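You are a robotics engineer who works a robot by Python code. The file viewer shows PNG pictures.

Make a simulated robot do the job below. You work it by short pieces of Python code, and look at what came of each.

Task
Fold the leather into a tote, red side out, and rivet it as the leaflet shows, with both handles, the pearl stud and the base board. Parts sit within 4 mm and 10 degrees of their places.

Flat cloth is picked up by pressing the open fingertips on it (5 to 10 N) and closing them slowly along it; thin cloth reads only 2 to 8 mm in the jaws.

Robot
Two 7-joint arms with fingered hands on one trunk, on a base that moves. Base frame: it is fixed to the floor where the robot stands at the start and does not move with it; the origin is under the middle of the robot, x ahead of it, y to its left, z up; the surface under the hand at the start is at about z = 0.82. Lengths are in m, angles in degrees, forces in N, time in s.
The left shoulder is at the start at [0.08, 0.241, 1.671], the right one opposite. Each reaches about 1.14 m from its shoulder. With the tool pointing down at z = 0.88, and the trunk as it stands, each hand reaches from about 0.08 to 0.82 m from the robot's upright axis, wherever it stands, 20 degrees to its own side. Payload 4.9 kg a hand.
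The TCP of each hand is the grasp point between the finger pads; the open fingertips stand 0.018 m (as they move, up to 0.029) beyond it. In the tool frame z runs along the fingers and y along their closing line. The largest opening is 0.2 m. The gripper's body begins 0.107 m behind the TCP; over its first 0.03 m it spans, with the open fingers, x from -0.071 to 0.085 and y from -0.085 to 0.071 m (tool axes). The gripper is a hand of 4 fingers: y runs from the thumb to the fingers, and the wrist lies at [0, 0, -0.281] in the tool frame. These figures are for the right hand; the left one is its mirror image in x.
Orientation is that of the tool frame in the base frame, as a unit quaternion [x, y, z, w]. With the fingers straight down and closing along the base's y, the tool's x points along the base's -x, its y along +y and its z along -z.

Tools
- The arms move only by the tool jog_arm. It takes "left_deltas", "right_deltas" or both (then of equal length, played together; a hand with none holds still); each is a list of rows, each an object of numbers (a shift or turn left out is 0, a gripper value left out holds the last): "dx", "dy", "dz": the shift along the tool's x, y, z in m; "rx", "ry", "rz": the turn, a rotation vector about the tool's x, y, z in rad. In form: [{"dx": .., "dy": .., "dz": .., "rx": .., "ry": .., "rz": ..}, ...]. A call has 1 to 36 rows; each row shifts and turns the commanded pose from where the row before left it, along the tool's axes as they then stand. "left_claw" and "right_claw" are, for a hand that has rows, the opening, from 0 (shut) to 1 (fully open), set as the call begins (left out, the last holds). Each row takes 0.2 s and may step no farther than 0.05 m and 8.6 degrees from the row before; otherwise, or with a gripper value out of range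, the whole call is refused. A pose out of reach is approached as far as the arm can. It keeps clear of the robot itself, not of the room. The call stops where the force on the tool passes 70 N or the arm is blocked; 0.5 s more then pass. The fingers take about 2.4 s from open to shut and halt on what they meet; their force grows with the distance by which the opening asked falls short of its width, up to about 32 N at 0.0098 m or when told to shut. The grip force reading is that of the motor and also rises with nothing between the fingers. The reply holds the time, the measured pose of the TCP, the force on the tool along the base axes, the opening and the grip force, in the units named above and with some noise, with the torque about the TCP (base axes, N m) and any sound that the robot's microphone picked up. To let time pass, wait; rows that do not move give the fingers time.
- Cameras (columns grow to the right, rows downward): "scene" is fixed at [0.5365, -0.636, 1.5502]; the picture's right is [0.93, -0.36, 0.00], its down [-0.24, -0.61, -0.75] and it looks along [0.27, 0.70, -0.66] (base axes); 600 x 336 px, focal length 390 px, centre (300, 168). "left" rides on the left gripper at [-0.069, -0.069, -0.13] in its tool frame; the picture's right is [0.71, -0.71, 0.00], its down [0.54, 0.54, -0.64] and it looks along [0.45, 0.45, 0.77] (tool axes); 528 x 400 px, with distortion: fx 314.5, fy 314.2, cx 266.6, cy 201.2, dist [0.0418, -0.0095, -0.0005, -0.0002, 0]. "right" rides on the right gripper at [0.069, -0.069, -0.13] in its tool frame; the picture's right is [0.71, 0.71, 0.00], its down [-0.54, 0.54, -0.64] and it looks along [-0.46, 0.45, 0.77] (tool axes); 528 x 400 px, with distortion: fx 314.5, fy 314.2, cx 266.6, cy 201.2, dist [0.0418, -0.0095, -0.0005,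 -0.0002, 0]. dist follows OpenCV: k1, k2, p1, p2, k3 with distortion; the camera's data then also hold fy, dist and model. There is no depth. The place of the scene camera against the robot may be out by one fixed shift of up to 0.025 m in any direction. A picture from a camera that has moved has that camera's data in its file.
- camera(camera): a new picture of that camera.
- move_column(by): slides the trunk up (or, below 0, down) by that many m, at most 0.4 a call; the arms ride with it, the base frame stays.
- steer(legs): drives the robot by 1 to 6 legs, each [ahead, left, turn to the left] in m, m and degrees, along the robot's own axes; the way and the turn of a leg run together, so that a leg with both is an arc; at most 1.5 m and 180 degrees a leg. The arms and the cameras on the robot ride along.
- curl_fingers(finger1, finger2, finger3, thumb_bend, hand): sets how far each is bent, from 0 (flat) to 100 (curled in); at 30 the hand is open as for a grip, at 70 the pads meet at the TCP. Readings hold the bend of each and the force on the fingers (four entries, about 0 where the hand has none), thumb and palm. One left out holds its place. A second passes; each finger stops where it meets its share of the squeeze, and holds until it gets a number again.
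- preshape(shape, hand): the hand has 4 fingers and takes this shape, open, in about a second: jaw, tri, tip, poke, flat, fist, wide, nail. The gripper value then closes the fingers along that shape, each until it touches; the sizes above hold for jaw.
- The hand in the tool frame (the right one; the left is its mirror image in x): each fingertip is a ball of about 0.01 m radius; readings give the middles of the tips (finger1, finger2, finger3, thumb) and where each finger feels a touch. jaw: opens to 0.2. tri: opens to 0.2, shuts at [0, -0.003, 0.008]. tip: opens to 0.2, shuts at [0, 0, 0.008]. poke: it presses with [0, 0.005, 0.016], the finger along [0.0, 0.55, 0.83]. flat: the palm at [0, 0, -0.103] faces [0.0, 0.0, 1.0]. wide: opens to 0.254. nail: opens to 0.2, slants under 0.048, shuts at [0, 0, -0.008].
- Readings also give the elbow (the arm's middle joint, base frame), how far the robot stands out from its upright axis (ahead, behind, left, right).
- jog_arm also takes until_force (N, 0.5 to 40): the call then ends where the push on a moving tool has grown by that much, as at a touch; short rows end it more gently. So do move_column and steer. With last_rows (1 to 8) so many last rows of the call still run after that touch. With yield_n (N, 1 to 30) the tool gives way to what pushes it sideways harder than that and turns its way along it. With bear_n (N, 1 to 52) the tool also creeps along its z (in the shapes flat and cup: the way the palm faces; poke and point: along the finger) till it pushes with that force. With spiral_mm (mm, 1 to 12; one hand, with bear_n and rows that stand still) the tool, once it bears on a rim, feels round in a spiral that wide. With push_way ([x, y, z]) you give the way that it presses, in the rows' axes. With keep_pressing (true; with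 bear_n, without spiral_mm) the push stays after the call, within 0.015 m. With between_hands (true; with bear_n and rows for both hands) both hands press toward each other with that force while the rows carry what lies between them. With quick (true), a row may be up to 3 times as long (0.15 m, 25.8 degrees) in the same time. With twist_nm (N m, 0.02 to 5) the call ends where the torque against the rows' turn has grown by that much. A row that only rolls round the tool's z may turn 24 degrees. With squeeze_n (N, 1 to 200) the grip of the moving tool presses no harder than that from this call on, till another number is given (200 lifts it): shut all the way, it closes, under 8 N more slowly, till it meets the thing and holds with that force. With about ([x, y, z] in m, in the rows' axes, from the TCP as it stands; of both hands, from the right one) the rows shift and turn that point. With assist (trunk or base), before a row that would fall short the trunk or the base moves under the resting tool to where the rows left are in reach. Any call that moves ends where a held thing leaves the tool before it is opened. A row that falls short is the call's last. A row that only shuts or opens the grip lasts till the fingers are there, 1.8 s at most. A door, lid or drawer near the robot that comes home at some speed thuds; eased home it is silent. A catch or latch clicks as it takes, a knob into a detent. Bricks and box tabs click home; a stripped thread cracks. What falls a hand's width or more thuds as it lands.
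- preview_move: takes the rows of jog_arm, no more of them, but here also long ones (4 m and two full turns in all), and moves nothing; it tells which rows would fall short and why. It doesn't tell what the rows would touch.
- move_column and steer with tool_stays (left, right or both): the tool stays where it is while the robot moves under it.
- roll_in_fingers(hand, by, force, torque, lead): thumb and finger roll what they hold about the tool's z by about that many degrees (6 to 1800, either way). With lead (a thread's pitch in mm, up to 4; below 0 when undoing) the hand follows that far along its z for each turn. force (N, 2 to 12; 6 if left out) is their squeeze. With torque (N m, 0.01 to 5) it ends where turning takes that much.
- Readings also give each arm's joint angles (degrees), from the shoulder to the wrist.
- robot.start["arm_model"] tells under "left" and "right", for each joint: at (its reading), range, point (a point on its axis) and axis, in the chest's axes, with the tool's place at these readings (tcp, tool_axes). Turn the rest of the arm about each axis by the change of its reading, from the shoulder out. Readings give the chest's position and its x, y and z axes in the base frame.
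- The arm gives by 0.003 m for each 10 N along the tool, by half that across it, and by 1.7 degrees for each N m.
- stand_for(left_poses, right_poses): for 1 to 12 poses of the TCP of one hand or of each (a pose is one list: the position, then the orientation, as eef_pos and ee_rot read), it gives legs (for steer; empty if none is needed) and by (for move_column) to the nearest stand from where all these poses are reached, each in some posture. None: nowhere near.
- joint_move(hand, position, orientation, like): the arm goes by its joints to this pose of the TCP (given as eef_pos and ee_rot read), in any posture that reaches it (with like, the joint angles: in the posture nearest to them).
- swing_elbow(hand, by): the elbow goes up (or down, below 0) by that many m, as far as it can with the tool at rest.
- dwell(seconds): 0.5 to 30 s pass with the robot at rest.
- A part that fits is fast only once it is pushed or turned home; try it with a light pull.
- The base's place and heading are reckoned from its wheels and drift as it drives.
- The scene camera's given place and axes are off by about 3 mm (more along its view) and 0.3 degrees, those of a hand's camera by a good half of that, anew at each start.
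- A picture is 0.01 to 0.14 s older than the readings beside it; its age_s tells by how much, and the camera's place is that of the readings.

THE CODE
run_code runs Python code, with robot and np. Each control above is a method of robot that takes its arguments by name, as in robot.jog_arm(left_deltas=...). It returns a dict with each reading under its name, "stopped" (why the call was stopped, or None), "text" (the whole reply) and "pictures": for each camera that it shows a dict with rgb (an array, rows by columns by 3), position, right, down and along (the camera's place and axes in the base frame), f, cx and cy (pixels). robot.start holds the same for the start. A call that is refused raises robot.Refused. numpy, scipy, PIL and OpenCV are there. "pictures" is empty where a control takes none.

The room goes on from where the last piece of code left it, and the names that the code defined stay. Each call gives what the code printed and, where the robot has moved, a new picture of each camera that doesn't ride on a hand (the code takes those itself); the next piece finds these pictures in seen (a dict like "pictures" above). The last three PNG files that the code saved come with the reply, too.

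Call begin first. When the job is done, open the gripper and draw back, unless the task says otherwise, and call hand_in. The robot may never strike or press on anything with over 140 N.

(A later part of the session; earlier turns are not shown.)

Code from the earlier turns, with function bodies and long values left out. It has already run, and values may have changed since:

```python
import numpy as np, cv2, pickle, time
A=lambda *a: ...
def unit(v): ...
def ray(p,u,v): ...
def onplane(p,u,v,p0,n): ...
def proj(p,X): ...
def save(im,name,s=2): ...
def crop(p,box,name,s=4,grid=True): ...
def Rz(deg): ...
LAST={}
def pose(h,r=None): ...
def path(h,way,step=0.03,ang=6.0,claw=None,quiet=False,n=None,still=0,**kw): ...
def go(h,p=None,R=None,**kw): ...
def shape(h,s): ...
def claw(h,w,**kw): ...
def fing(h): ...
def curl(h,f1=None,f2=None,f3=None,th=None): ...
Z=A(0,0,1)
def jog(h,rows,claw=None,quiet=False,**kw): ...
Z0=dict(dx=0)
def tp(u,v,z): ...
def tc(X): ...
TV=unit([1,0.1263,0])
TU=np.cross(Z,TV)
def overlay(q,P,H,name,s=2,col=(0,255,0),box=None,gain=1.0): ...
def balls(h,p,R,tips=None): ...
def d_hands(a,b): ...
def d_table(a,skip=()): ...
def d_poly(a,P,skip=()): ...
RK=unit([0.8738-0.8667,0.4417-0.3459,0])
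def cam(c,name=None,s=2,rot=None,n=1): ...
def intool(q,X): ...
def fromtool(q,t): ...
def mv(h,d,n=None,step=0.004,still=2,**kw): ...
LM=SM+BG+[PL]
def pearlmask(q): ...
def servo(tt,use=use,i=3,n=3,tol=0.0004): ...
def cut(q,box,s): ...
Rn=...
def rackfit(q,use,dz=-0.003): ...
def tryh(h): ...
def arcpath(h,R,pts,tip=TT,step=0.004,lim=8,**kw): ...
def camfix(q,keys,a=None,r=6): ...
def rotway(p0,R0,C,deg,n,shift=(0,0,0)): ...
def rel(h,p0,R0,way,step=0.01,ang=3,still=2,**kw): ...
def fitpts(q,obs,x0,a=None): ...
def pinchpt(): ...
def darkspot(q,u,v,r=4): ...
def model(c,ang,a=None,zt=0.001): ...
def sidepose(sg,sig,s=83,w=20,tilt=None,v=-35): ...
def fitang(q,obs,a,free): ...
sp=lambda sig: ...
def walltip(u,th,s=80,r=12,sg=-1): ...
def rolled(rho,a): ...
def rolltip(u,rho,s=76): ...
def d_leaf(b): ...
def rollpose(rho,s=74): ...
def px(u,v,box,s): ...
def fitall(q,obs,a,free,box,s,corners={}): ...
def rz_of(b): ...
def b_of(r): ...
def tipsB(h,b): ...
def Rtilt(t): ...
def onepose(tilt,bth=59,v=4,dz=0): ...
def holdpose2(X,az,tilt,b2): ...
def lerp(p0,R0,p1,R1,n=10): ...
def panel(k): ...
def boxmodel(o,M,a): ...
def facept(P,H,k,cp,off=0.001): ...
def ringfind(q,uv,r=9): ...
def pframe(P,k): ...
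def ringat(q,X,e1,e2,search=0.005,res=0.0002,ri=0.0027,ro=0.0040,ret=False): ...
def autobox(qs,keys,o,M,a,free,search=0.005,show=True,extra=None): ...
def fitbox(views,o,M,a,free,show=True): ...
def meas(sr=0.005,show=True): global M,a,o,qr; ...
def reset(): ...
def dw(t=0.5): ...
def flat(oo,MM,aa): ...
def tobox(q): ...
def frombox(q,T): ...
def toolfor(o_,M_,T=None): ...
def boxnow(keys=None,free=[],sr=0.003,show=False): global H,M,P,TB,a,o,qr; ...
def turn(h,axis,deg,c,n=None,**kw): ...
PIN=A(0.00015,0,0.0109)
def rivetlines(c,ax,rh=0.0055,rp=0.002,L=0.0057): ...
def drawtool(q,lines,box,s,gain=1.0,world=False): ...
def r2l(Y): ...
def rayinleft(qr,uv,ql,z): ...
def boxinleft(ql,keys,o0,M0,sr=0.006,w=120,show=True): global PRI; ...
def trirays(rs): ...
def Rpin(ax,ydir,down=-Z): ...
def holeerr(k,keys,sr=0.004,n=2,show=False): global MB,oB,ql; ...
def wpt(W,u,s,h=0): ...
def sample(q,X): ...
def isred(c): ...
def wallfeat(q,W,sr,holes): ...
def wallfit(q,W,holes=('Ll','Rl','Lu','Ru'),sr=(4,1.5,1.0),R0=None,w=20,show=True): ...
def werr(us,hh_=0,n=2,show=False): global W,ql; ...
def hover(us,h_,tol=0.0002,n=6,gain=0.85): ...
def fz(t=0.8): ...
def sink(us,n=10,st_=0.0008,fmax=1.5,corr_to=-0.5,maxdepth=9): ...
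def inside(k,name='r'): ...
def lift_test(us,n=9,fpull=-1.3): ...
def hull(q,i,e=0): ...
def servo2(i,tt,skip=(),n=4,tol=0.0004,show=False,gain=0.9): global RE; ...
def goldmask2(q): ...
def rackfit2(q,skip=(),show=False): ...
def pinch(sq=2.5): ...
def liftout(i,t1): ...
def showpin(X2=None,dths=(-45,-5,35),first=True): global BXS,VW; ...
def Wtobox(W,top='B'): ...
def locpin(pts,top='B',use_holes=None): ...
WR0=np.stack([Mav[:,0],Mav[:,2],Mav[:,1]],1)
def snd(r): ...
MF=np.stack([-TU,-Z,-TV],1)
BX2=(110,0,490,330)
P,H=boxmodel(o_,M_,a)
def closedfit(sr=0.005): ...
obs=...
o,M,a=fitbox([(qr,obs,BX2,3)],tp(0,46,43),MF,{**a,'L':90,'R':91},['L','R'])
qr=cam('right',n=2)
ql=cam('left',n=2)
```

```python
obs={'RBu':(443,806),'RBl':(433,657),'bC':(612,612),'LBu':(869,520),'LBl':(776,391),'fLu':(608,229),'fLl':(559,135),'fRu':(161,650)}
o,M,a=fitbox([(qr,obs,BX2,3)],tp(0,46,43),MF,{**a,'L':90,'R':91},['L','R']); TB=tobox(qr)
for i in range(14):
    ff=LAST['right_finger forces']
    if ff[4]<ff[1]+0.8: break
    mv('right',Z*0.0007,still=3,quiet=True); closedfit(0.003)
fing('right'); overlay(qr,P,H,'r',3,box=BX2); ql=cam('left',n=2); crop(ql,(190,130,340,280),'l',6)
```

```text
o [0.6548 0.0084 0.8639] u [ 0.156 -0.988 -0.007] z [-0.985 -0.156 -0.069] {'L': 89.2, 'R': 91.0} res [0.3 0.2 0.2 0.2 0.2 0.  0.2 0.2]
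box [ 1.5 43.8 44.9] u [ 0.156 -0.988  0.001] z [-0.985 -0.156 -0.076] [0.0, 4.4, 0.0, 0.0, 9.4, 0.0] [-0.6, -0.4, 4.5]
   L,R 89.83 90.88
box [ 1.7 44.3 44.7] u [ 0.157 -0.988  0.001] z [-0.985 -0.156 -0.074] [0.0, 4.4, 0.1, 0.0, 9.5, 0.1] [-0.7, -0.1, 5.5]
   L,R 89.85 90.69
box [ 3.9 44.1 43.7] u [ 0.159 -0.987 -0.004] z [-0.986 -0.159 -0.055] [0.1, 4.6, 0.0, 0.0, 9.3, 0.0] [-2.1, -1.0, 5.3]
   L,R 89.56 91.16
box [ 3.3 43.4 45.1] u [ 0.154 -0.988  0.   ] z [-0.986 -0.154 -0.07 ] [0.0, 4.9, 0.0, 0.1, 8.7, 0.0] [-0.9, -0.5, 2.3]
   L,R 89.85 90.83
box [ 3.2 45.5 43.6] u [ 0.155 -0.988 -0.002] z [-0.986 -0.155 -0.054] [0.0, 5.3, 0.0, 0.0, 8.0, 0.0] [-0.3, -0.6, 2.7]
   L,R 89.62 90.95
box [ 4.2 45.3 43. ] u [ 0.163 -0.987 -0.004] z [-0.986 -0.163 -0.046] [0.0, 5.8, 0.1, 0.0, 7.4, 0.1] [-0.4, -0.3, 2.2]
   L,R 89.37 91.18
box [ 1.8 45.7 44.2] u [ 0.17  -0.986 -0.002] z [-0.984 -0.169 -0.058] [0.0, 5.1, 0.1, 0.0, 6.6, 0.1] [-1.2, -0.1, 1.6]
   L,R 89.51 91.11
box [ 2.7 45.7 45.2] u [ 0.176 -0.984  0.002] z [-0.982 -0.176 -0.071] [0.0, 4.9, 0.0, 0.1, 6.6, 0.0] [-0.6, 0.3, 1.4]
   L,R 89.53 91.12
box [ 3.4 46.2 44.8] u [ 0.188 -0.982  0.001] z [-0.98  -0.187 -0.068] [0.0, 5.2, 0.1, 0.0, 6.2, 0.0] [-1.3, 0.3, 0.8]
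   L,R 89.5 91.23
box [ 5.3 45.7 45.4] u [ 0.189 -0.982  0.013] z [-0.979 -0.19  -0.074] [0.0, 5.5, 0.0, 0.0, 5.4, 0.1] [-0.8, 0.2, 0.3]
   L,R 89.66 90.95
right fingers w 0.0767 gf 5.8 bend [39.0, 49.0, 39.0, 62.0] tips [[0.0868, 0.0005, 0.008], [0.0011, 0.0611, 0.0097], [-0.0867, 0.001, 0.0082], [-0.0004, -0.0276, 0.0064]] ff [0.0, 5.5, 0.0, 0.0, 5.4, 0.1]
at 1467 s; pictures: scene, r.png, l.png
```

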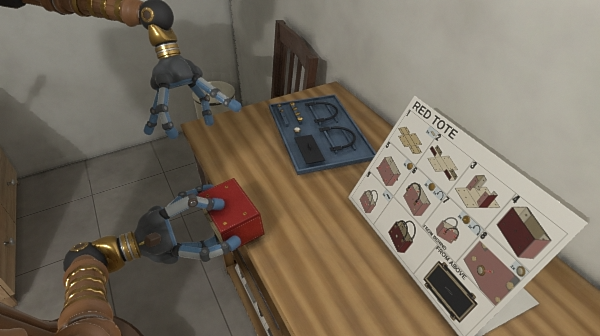

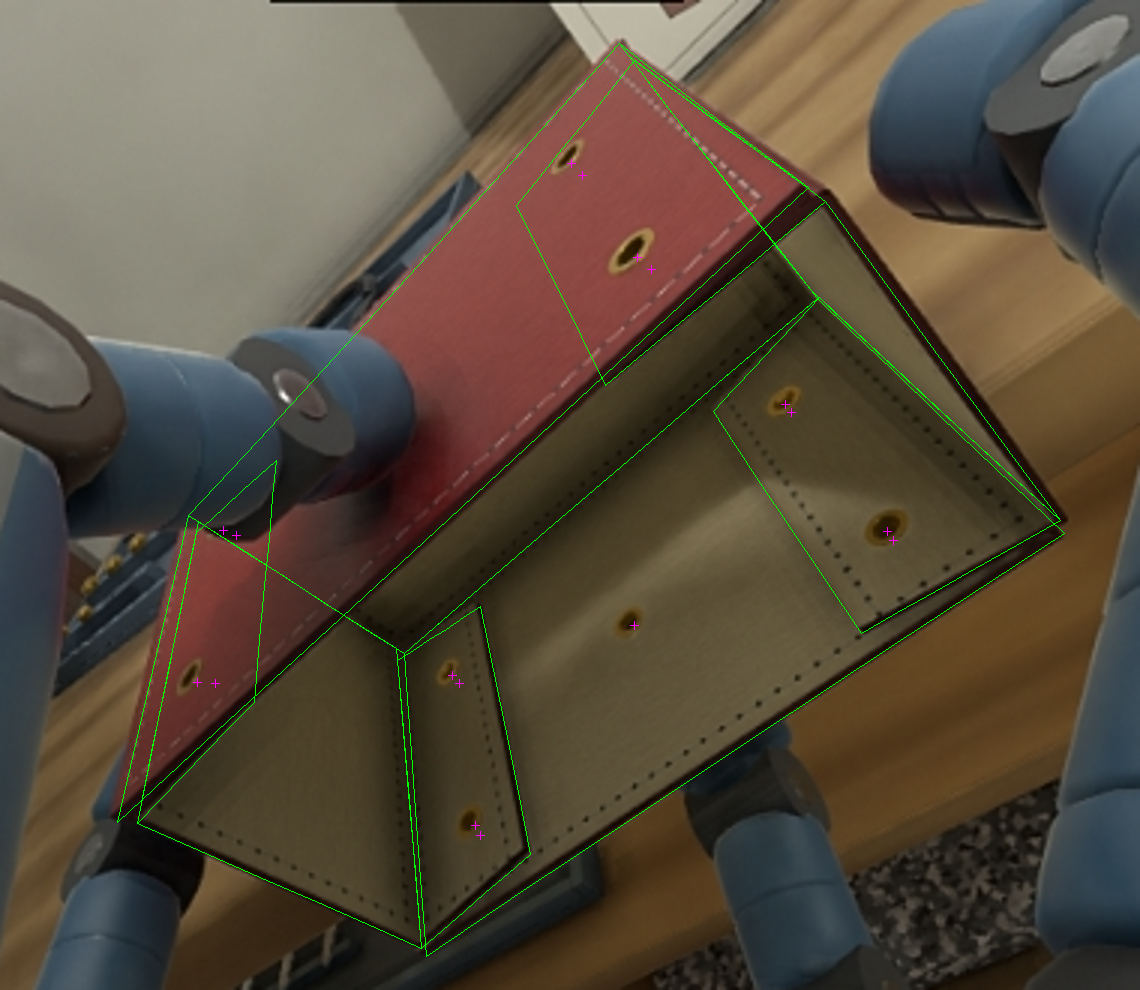

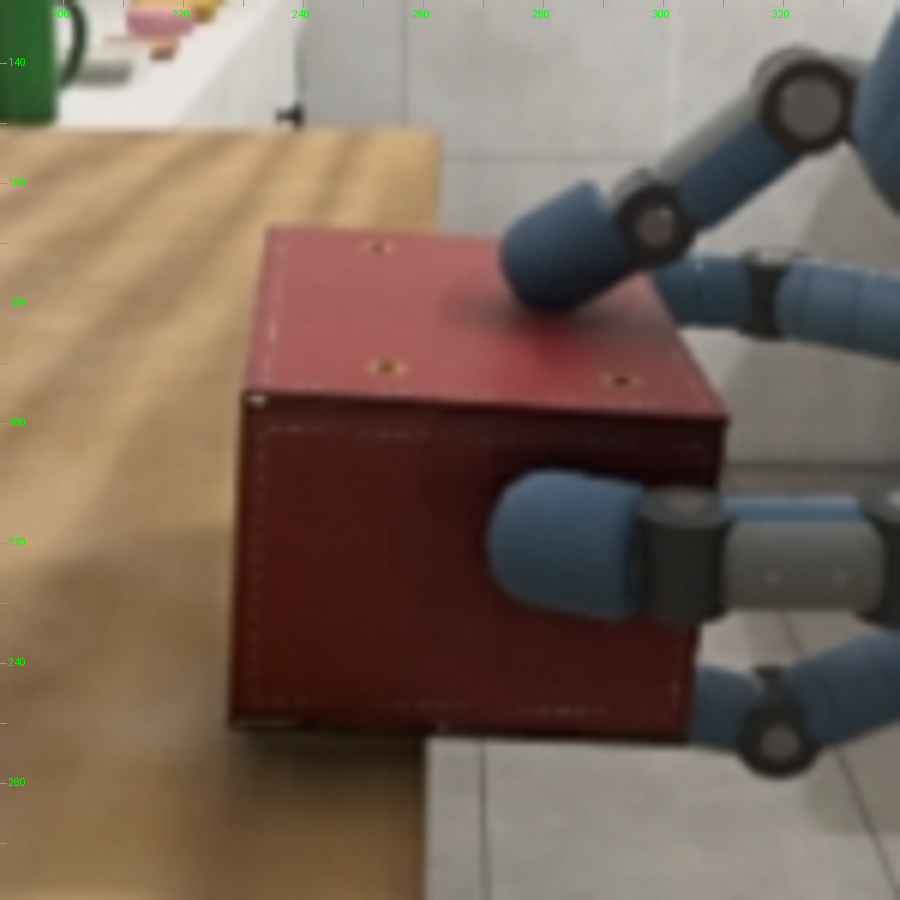

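```python
mv('right',Z*0.006,step=0.002,quiet=True); closedfit(0.003)
oL=tp(0,49,43); pf,Rf=toolfor(oL,MF); print(d_table(balls('right',pf,Rf)))
go('right',pf+Z*0.005,Rf,step=0.003,ang=1.5,still=3); closedfit(0.003); ff0=LAST['right_finger forces']
for i in range(14):
    ff=LAST['right_finger forces']
    if (ff[4]-ff[1])-(ff0[4]-ff0[1])>0.7: break
    mv('right',-Z*0.0007,still=3,quiet=True)
closedfit(0.003); print(i); ql=cam('left',n=2); crop(ql,(190,130,340,280),'l',6)
```

```text
box [ 1.2 45.9 48.9] u [ 0.16  -0.987  0.034] z [-0.984 -0.162 -0.074] [0.1, 5.7, 0.1, 0.0, 4.9, 0.0] [-0.6, 0.2, -0.4]
   L,R 89.7 90.96
(9, 'f2.tip')
right t 1469.2 p [ 0.5846 -0.0043  0.8876] z [ 0.996  0.073 -0.057] y [-0.057  0.009 -0.998] F [0.2, -0.2, -0.7] w 0.0765 gf 5.5 stop: None
box [ 0.1 49.4 49.6] u [ 0.125 -0.992  0.004] z [-0.992 -0.125 -0.009] [0.0, 5.6, 0.0, 0.1, 4.9, 0.0] [0.2, -0.2, -0.7]
   L,R 89.7 91.01
box [ 1.6 49.4 40.5] u [ 0.117 -0.993 -0.004] z [-0.993 -0.117 -0.001] [0.0, 4.6, 0.0, 0.1, 6.5, 0.0] [-0.8, -0.6, 1.8]
   L,R 89.45 91.09
10
at 1478 s; pictures: scene, l.png
```

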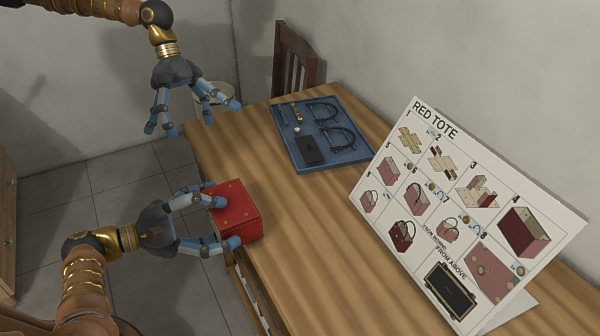

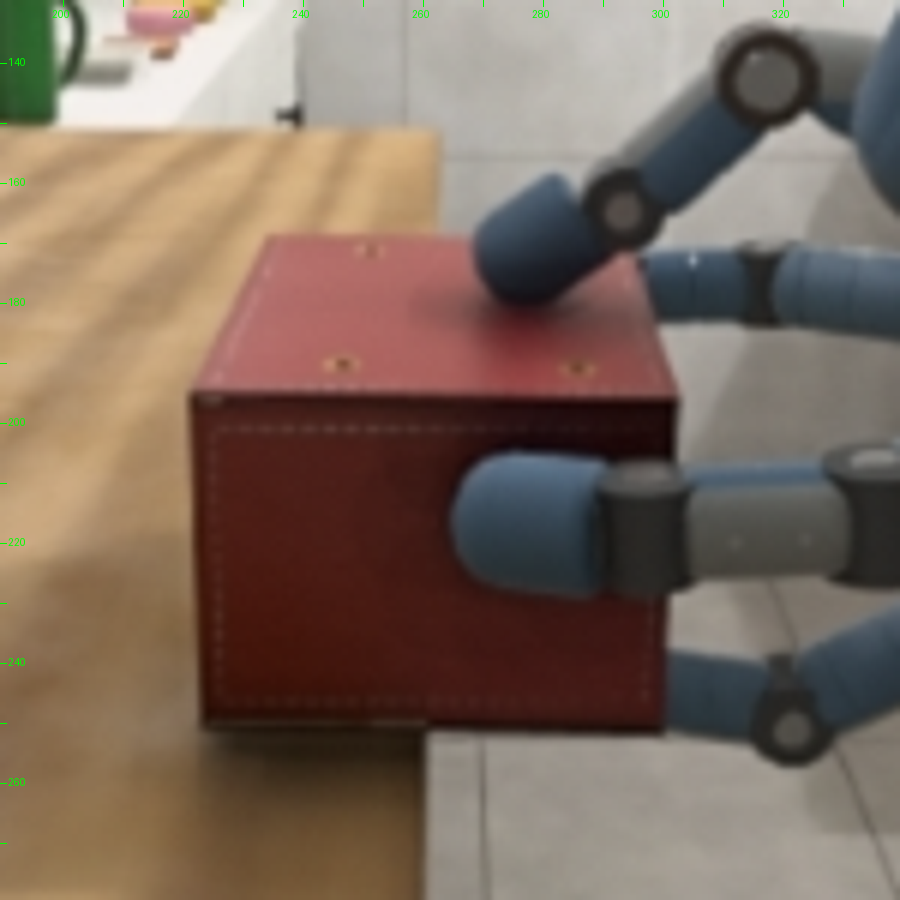

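```python
PRES=[0,1,4,5,6,7]; EMPTY=[]
def torack(i,R=None):
    R=Rn if R is None else R; p0,R0=pose('left')
    path('left',[(A(max(p0[0],0.66),max(p0[1],0.25),0.99),lerp(p0,R0,p0,R,2)[1][1]),(LM[i]+Z*0.075,R)],step=0.025,ang=6,quiet=True)
    jog('left',[Z0],squeeze_n=200,quiet=True); shape('left','nail'); claw('left',0.085 if i<4 else 0.11)
    go('left',LM[i]+Z*0.022,R,step=0.01,still=2); print(LAST['left_joint angles'])
torack(1); q=cam('left','l',n=2); RE=rackfit2(q,show=True)
for i in (2,3):
    u,v=proj(q,LM[i]-Z*0.006+RE); u2,v2=darkspot(q,u,v,7); print(i,u,v,u2,v2,(onplane(q,u2,v2,LM[i]+RE,unit(np.cross(RK,Z)))-LM[i]-RE)*1000)
```

```text
left t 1490.7 p [0.872  0.4122 0.8657] z [ 0.022  0.029 -0.999] y [ 0.795 -0.607 -0.   ] F [0.2, 0.0, 0.3] w 0.017 gf 0.0 stop: None
[31.4, 71.6, -91.9, 39.0, 77.6, -73.5, -27.6]
[(1, 0.92), (4, 1.01), (6, 0.88), (7, 1.01)] used [1, 4, 7] holes [] [-0.3  0.1  0.1] [-0.1 -0.1  0.   0.8  0.2 -0.7]
2 319.575426606655 254.27979058416707 318.6753192999054 254.79133159886473 [ 0.0312  0.4204 -6.672 ]
3 379.79138330144815 264.3013082434107 379.0099504594149 265.66134564085195 [ 0.0033  0.0447 -7.4719]
at 1491 s; pictures: scene, l.png
```

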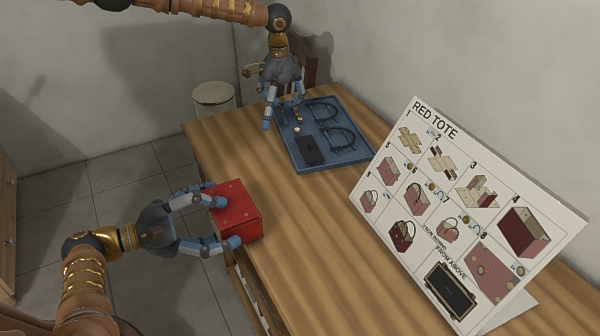

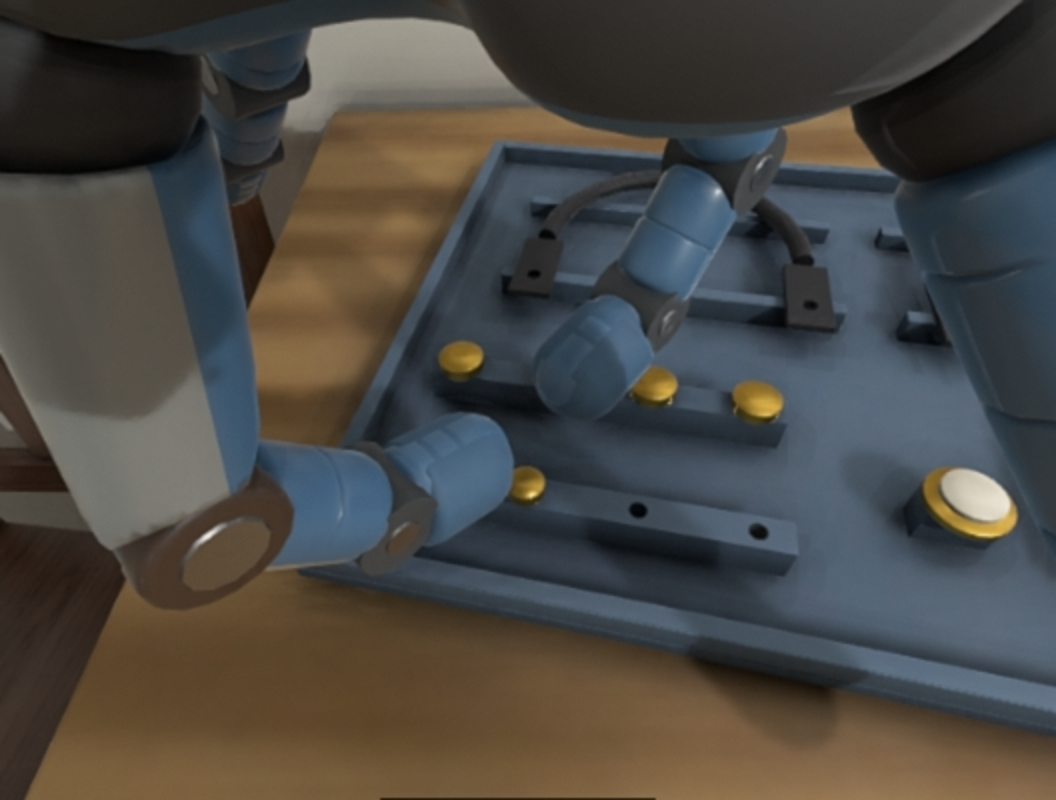

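```python
s_=open('/workdir/h10.py').read().replace('LM[i]-Z*0.005+RE','LM[i]-Z*0.007+RE').replace('LM[i]-Z*0.005+y','LM[i]-Z*0.007+y'); open('/workdir/h10.py','w').write(s_); exec(s_)
PRES=[0,1,4,5,6,7]; EMPTY=[2,3]
q=servo2(1,A(0,0,0.009),tol=0.0007); q0=servo2(1,A(0,0,0.0020),show=True,n=5,tol=0.0005)
pinch(); q1=cam('left',n=2); RE=rackfit2(q1,skip=(1,),show=True); t1=intool(q1,LM[1]-Z*0.003+RE); print(t1)
save(np.hstack([drawtool(x,[],(235,190,295,240),10,1.3) for x in (q0,q1)]),'l',1)
```

```text
servo err [-0.24 -0.51 -0.35] 3
[(0, 0.57), (1, 0.89), (4, 1.01), (5, 0.43), (6, 0.48), (7, 1.01)] used [4, 7] holes [2, 3] [-1.   1.6  0.6] [-0.3  0.8 -0.2 -0.8  0.5  0.6 -0.  -0.5]
servo err [-0.98 -0.39 -0.6 ] 5
left nail w 0.003 gf 2.6 bend [12.0, 74.0, 12.0, 64.0] tips [[-0.135, 0.0001, -0.0036], [-0.0005, 0.0116, -0.0064], [0.1349, -0.0005, -0.0036], [0.0004, -0.0107, -0.0078]] ff [0.0, 4.1, 0.1, 0.0, 4.6, 0.0]
[(0, 0.78), (4, 1.01), (5, 0.55), (6, 0.51), (7, 1.01)] used [4, 7] holes [2, 3] [-0.1  0.5  0.2] [-0.3  0.7 -0.2 -0.9  0.5  0.7 -0.1 -0.5]
[-0.0009  0.0004  0.0026]
at 1502 s; pictures: scene, l.png
```

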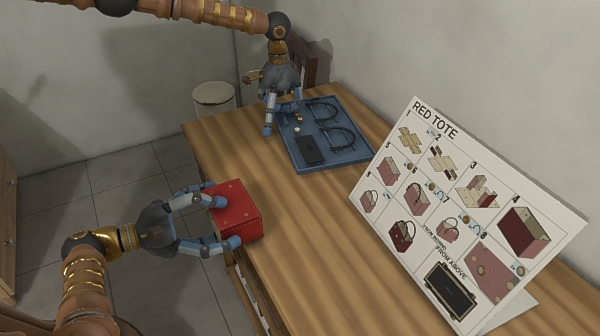

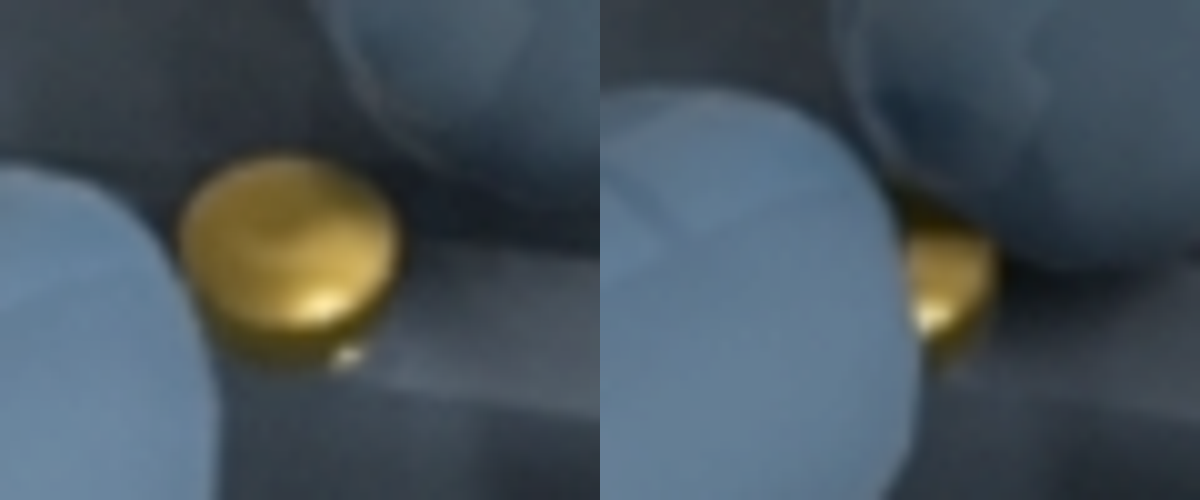

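```python
qa,qb=liftout(1,t1); PRES.remove(1); EMPTY.append(1)
save(np.hstack([drawtool(x,[],(245,195,285,235),10,1.3) for x in (q1,qa,qb)]),'l',1)
closedfit(0.003); br=balls('right',*pose('right')); print(tc(qr['position']))
for uv in [(230,60),(200,50),(260,30)]:
    for rg in [0.13,0.16,0.19]:
        X=qr['position']+ray(qr,*uv)*rg; best=[]
        for dth in [-90,-60,-30,0,30,60]:
            R=Rz(44.4+dth)@Rn; b=balls('left',X-R@PIN,R); best.append(min(d_hands(b,br)[0],d_poly(b,P)[0]))
        print(uv,rg,tc(X),best)
save(qr['rgb'],'r',2)
```

```text
servo err [-0.14  0.04 -0.04] 3
servo err [-0.03 -0.23  0.25] 3
left nail w 0.0027 gf 2.3 bend [12.0, 74.0, 12.0, 64.0] tips [[-0.135, 0.0001, -0.0036], [-0.0005, 0.0116, -0.0064], [0.1349, -0.0005, -0.0036], [-0.0001, -0.0104, -0.007]] ff [0.0, 2.9, 0.0, 0.1, 3.1, 0.0]
left fingers w 0.1225 gf 5.4 bend [12.0, 74.0, 1.0, 64.0] tips [[-0.1371, -0.0001, -0.0086], [-0.0005, 0.0116, -0.0064], [0.1401, -0.0003, -0.0093], [-0.0001, -0.0104, -0.007]] ff [0.0, 5.2, 0.0, 0.0, 5.0, 0.0]
box [ 1.3 48.3 43. ] u [ 0.117 -0.993 -0.001] z [-0.993 -0.117 -0.012] [0.1, 5.0, 0.0, 0.0, 5.7, 0.0] [0.1, -0.5, 1.2]
   L,R 89.66 90.78
[ -61.  -152.9  133.6]
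(230, 60) 0.13 [-32.4 -28.1 111.3] [-13, -7, -4, 13, 16, -5]
(230, 60) 0.16 [-25.8   0.8 106.1] [-10, 4, -2, 10, 21, 6]
(230, 60) 0.19 [-19.2  29.6 101. ] [1, 24, 11, 14, 27, 22]
(200, 50) 0.13 [-27.7 -27.8 121.3] [-4, 1, -2, 12, 19, 5]
(200, 50) 0.16 [-20.    1.  118.5] [-2, 15, 7, 12, 24, 16]
(200, 50) 0.19 [-12.3  29.9 115.7] [-6, 34, 21, 20, 32, 32]
(260, 30) 0.13 [-47.  -25.9 109.3] [-8, -1, 7, 28, 27, -13]
(260, 30) 0.16 [-43.8   3.4 103.8] [-4, 6, 10, 26, 30, -2]
(260, 30) 0.19 [-40.5  32.7  98.2] [17, 24, 17, 24, 24, 1]
at 1517 s; pictures: scene, l.png, r.png
```

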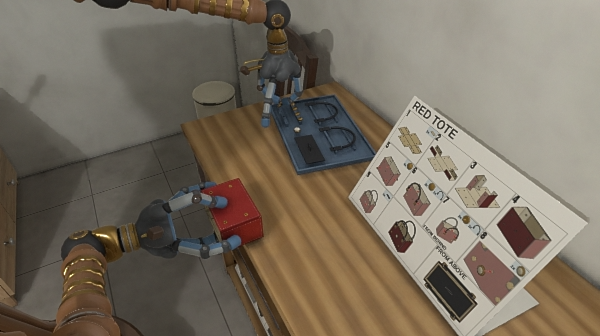

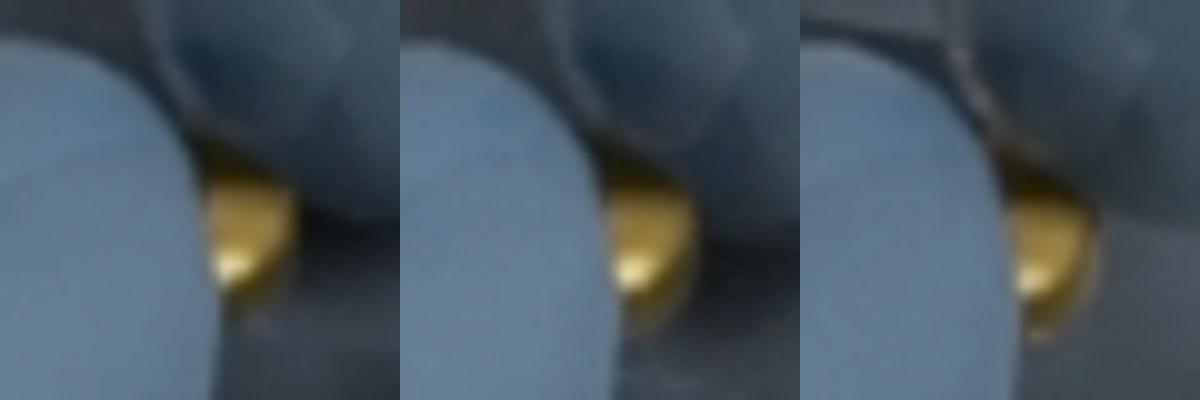

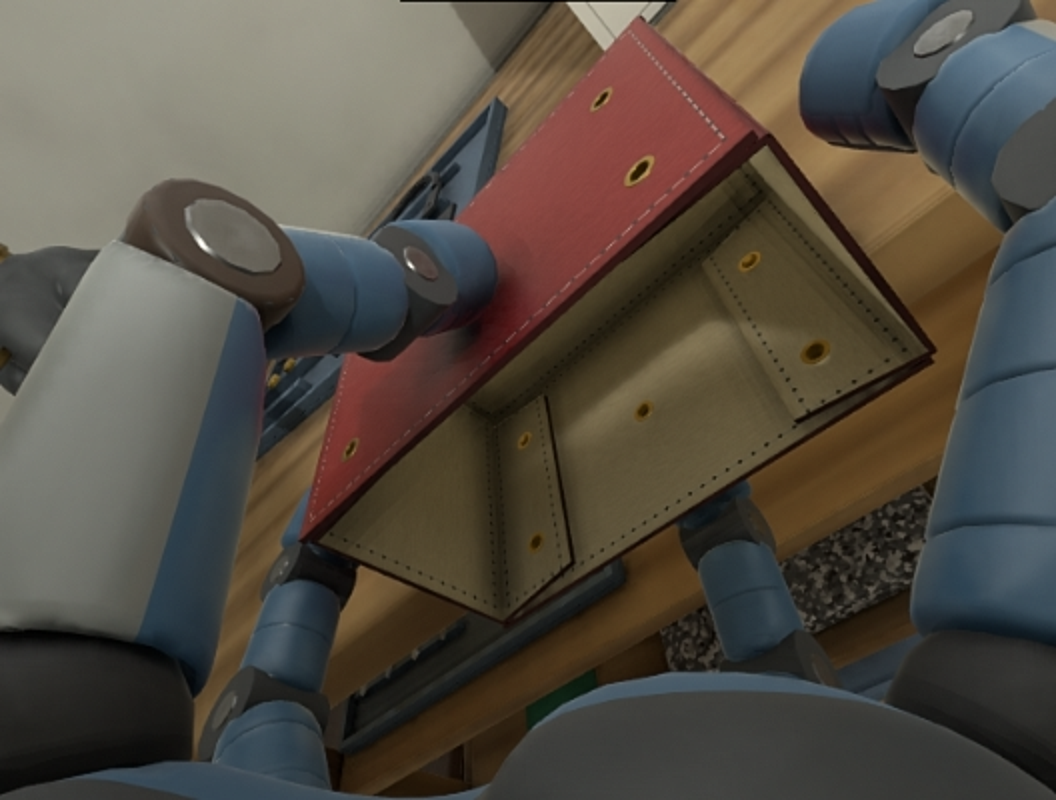

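```python
TIP=A(-0.0014,-0.0001,0.0123); AX=unit(A(-0.04,0.02,1)); RI=Rpin(AX,TV); HOL=('Ll','Rl','Lu','Ru')
W=(tp(1,46.5,77.5),WR0.copy()); Y=wpt(W,-51,28)
for dz in [0.05,0.02,0,-0.007]:
    b=balls('left',Y+Z*dz-RI@TIP,RI); print(d_hands(b,br),d_poly(b,P,skip=('th.tip','f2.tip')),d_table(b))
p0,R0=pose('left')
path('left',[(A(p0[0]-0.04,p0[1]-0.02,0.99),R0),(tp(60,60,190),RI),(Y+Z*0.085-RI@TIP,RI),(Y+Z*0.016-RI@TIP,RI)],step=0.016,ang=4,still=3)
ql=cam('left',n=2); W=wallfit(ql,W,HOL,sr=(6,2,1)); us=(-51.1,28)
hover(us,6,tol=0.0004)
def sideview(us,name='r',s=14):
    qr=cam('right',n=4); orr,Mr=frombox(qr,TB); Wr=(orr-Mr[:,1]*0.037,np.stack([-Mr[:,0],Mr[:,2],-Mr[:,1]],1))
    f=lambda Y: Wr[0]+(Y-W[0])@W[1]@Wr[1].T
    u,v=proj(qr,wpt(Wr,*us,5)); b_=(int(u-30),max(0,int(v-30)),int(u+30),int(v+25)); t=np.linspace(0,6.28,20)[:,None]
    L=[f(fromtool(ql,l)) for l in rivetlines(TIP-AX*0.0085,AX,L=0.006,rp=0.0013)]+[wpt(Wr,*us)+0.0023*(np.cos(t)*Wr[1][:,0]+np.sin(t)*Wr[1][:,1])]
    save(np.hstack([drawtool(qr,[],b_,s-3,1.2),drawtool(qr,L,b_,s-3,1.2,world=True)]),name,1); return qr
sideview(us); save(ql['rgb'],'l',2)
```

```text
(46, 'th.1', 'th.1') (56, 'f2.2', 'F') (131, 'f1.tip')
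(32, 'th.1', 'th.1') (26, 'f2.2', 'F') (101, 'f1.tip')
(28, 'th.1', 'th.1') (6, 'f2.2', 'F') (81, 'f1.tip')
(27, 'f3.tip', 'f3.tip') (-1, 'f2.2', 'F') (74, 'f1.tip')
left t 1527.5 p [ 0.6338 -0.0474  0.9255] z [-0.025  0.035 -0.999] y [ 0.993  0.119 -0.02 ] F [-0.1, 0.7, -0.9] w 0.1224 gf 4.6 stop: None
wall [ 1.7 46.8 78.5] n [-0.008  0.001  1.   ] segs 29 holes ['Ru'] med 0.03 p90 0.08
hover 6 err [0.23 0.08 0.53] its 5 [-0.3, 0.1, -0.3]
at 1534 s; pictures: scene, r.png, l.png
```

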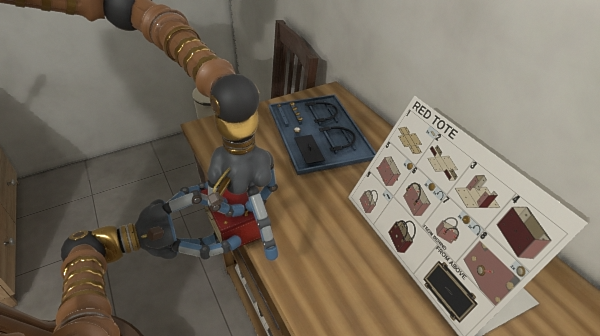

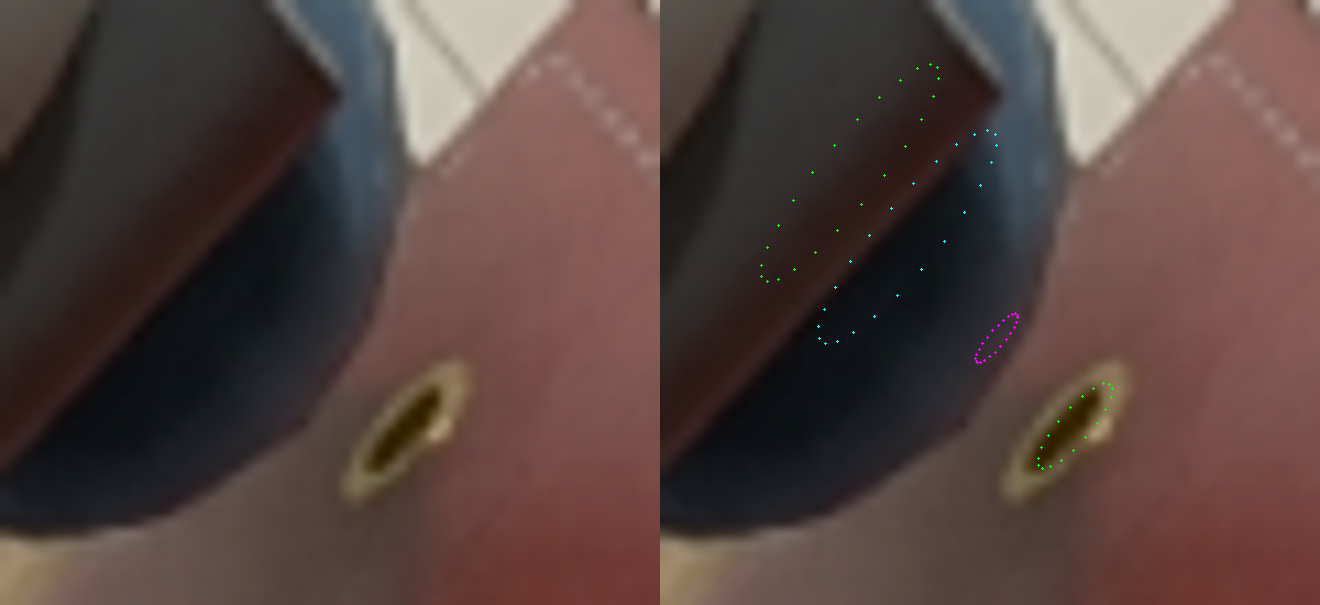

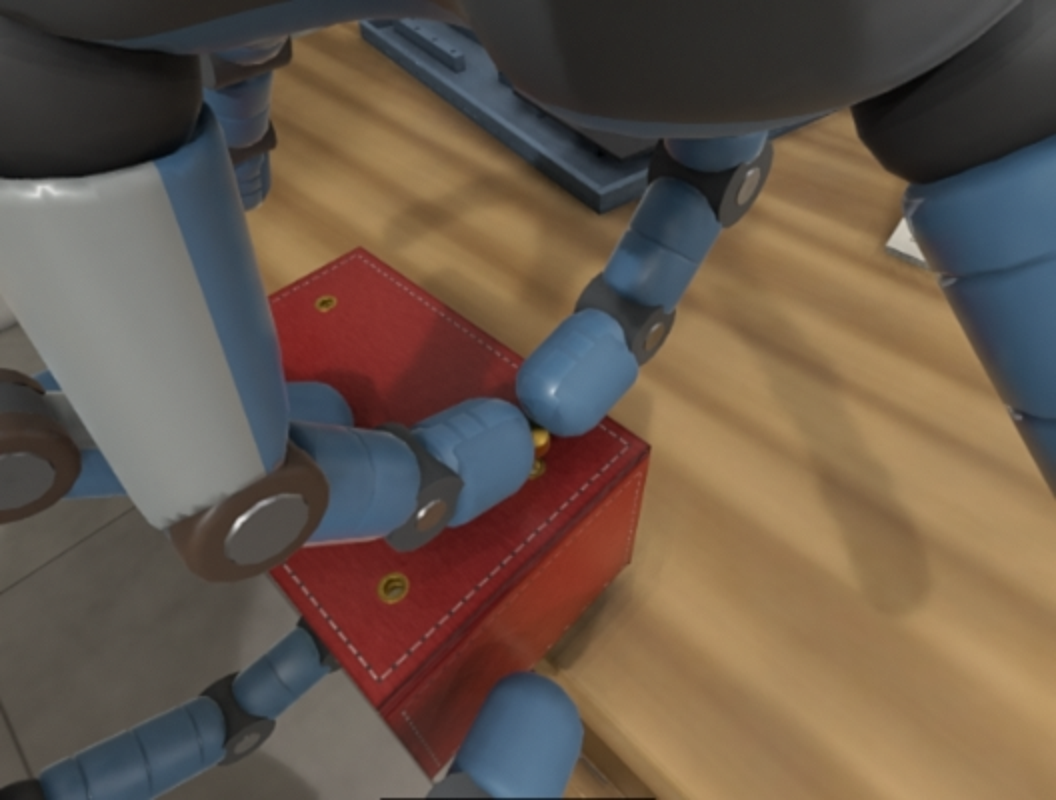

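```python
TIP=A(-0.00145,0.0,0.0125)
hover(us,3.2,tol=0.0003,n=4); hover(us,1.2,n=4); F0=fz(2); print(F0)
d=sink(us,n=12,fmax=2.0,corr_to=-9)
```

```text
hover 3.2 err [-0.44 -0.04  0.61] its 3 [0.1, -0.3, 0.3]
hover 1.2 err [ 0.    0.17 -0.12] its 1 [-0.7, 0.8, -0.5]
[ 0.4  0.1 -0.6]
0 err [ 0.8  -0.16 -0.65] F [-1.2 -0.2  0.5] 4.6 4.5 R 5.1 5.7 None
1 err [0.12 0.52 0.01] F [-1.1 -0.8  0.8] 4.6 4.5 R 5.2 5.7 None
2 err [-0.06  0.47  0.85] F [-1.2 -0.1  0.4] 4.6 4.4 R 5.1 5.7 None
3 err [0.   0.01 1.56] F [1.  0.2 1.3] 5.4 4.3 R 5.4 5.6 None
4 err [ 0.02 -0.87  2.37] F [ 0.  -0.2  0.9] 4.7 4.6 R 5.2 5.8 None
5 err [-0.   -0.1   3.12] F [-0.4  0.4  1. ] 5.0 4.6 R 5.2 5.7 None
6 err [0.11 0.08 4.68] F [-0.4 -0.2  0.2] 4.7 4.6 R 5.1 5.7 None
7 err [0.09 0.61 5.65] F [-0.1  0.6  1.3] 5.1 4.6 R 5.2 5.8 None
8 err [0.08 0.61 5.66] F [-0.1  0.3  0.9] 5.0 4.6 R 5.3 5.7 None
9 err [0.02 0.16 5.83] F [-0.6 -1.1  1.9] 5.7 5.4 R 5.1 5.6 None
   >> heard: snap
10 err [-0.3   0.14  6.26] F [-0.9 -1.8  3.5] 7.2 6.9 R 5.1 5.7 None
at 1557 s; pictures: scene
```

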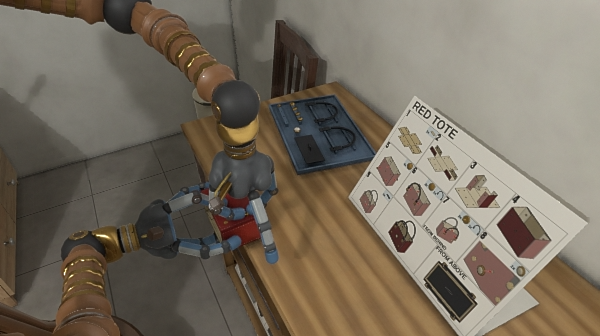

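```python
def finish(us,fmax=7):
    sink(us,n=4,fmax=fmax,corr_to=-9,maxdepth=10); lift_test(us,n=9)
    mv('left',-Z*0.0015,n=2,quiet=True)
    jog('left',[Z0]*3,claw=0.085,squeeze_n=2,quiet=True); fing('left')
    mv('left',Z*0.06,step=0.008,quiet=True)
finish(us); ql=cam('left','l'); KC=['RBu','bC','LBu','fLu','fRu','LBl']; closedfit(0.003); crop(qr,BX2,'r',3,grid=False)
```

```text
0 err [-0.29  0.1   6.33] F [-0.5 -2.3  3.5] 7.1 6.9 R 5.2 5.7 None
1 err [-0.21 -0.08  6.59] F [ 0.6 -2.3  5.9] 5.4 5.2 R 5.3 5.6 None
2 err [-0.14 -0.02  6.91] F [-0.5 -0.1  9.2] 6.8 6.7 R 5.1 5.4 None
0 err [-0.1  -0.06  6.87] F [ 0.8 -1.1  7.2] 6.2 5.4 R 5.3 5.4 None
1 err [-0.07 -0.36  6.68] F [-0.6 -3.2  6.1] 5.2 4.1 R 5.4 5.5 None
2 err [-0.09 -0.4   6.3 ] F [-1.  -2.9  3.4] 3.6 3.4 R 5.1 5.6 None
3 err [ 0.13 -0.6   5.99] F [ 1.1 -1.2  0.6] 3.1 1.7 R 5.4 5.6 None
4 err [ 0.12 -0.35  5.65] F [-0.6  0.2  0.4] 2.5 1.7 R 5.1 5.7 None
5 err [ 0.11 -0.27  5.4 ] F [-0.3 -0.9  0. ] 2.2 1.7 R 5.1 5.9 None
6 err [ 0.24 -0.17  4.77] F [0.4 0.7 0.2] 1.5 1.3 R 5.0 5.8 None
7 err [ 0.3  -0.23  3.63] F [-0.9  0.2 -0.3] 1.1 1.3 R 5.0 5.8 None
left nail w 0.017 gf 0.0 bend [0.0, 72.0, 0.0, 61.0] tips [[-0.146, -0.0005, -0.0127], [-0.0004, 0.0185, -0.0071], [0.1448, -0.0003, -0.0122], [0.0004, -0.0188, -0.008]] ff [0.0, 0.0, 0.0, 0.1, 0.0, 0.0]
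box [ 0.1 48.7 43.3] u [ 0.135 -0.991 -0.001] z [-0.991 -0.135 -0.017] [0.1, 5.2, 0.1, 0.0, 5.8, 0.0] [0.0, -0.3, 0.4]
   L,R 89.62 90.88
at 1579 s; pictures: scene, l.png, r.png
```

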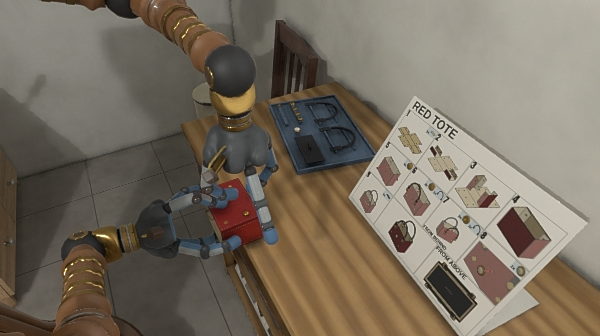

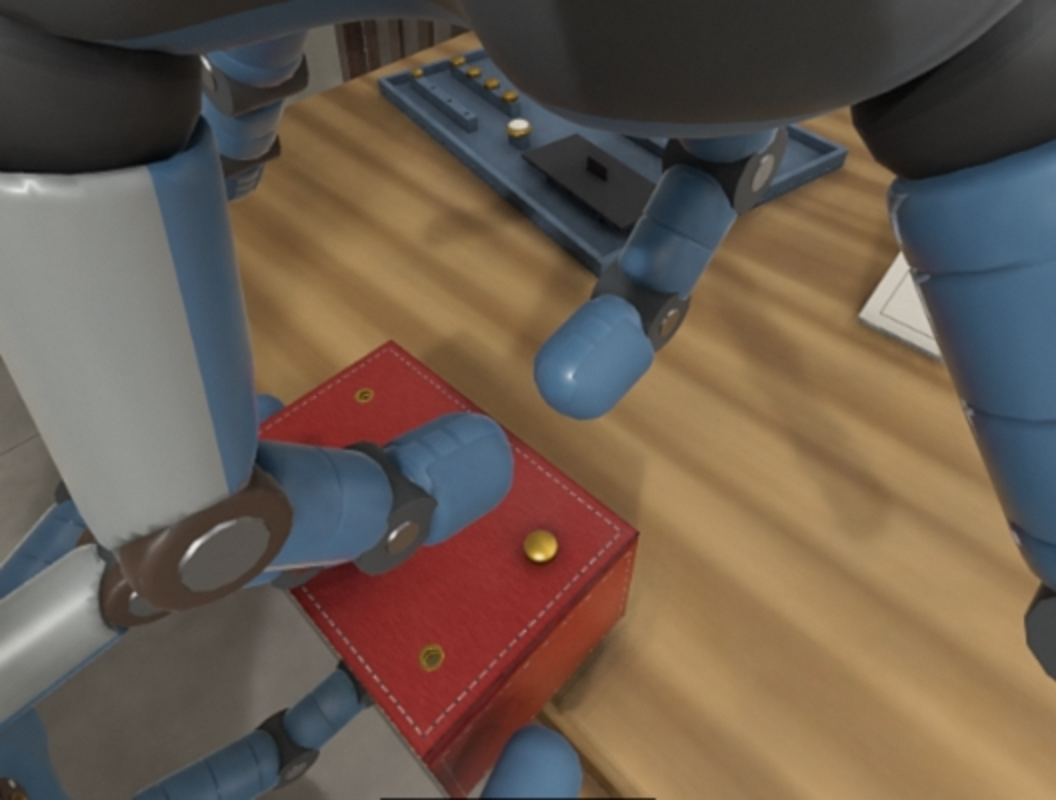

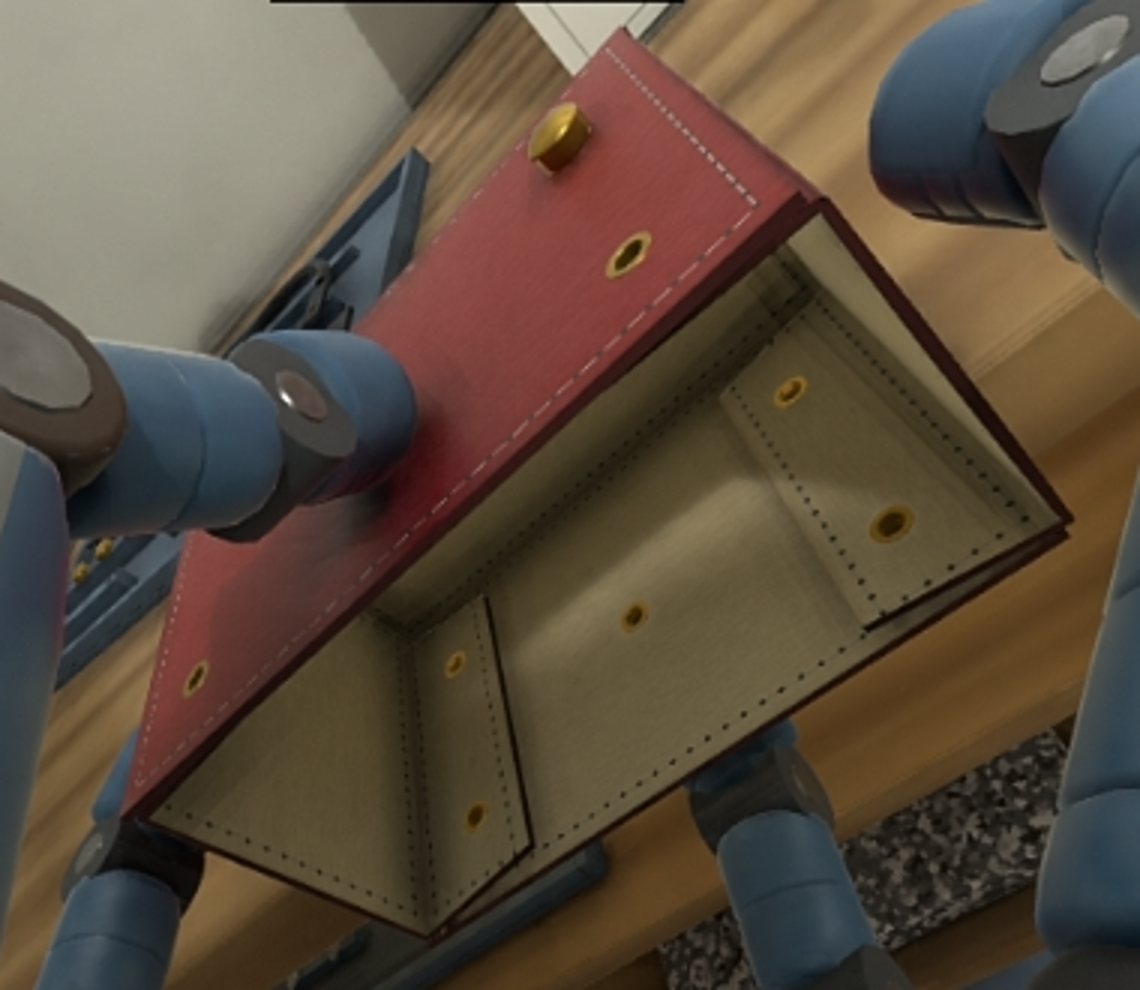

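```python
p0,R0=pose('left'); go('left',A(0.66,0.08,1.0),R0,step=0.02,quiet=True)
torack(0); q=servo2(0,A(0,0,0.02),show=True,tol=0.001); save(q['rgb'],'l',2); print(LAST['chest position'],LAST['right_finger forces'])
```

```text
left t 1592.1 p [0.873  0.4433 0.8643] z [ 0.02   0.032 -0.999] y [ 0.798 -0.602 -0.004] F [0.6, 0.2, -0.1] w 0.0175 gf 0.1 stop: None
[31.4, 72.3, -92.7, 34.8, 79.7, -72.7, -31.5]
[(0, 0.95), (5, 0.93), (6, 0.99), (7, 1.01)] used [0, 5, 6, 7] holes [2, 3, 1] [-1.6  0.4  0.4] [ 0.   0.5 -0.8 -0.4  0.1  0.4 -0.  -0.8  0.2 -0.  -0.1 -0.5  0.6  0.8]
servo err [-0.04  0.89  0.4 ] 2
[0.0059, 0.002, 1.4077] [0.0, 5.2, 0.0, 0.1, 5.7, 0.1]
at 1594 s; pictures: scene, l.png
```

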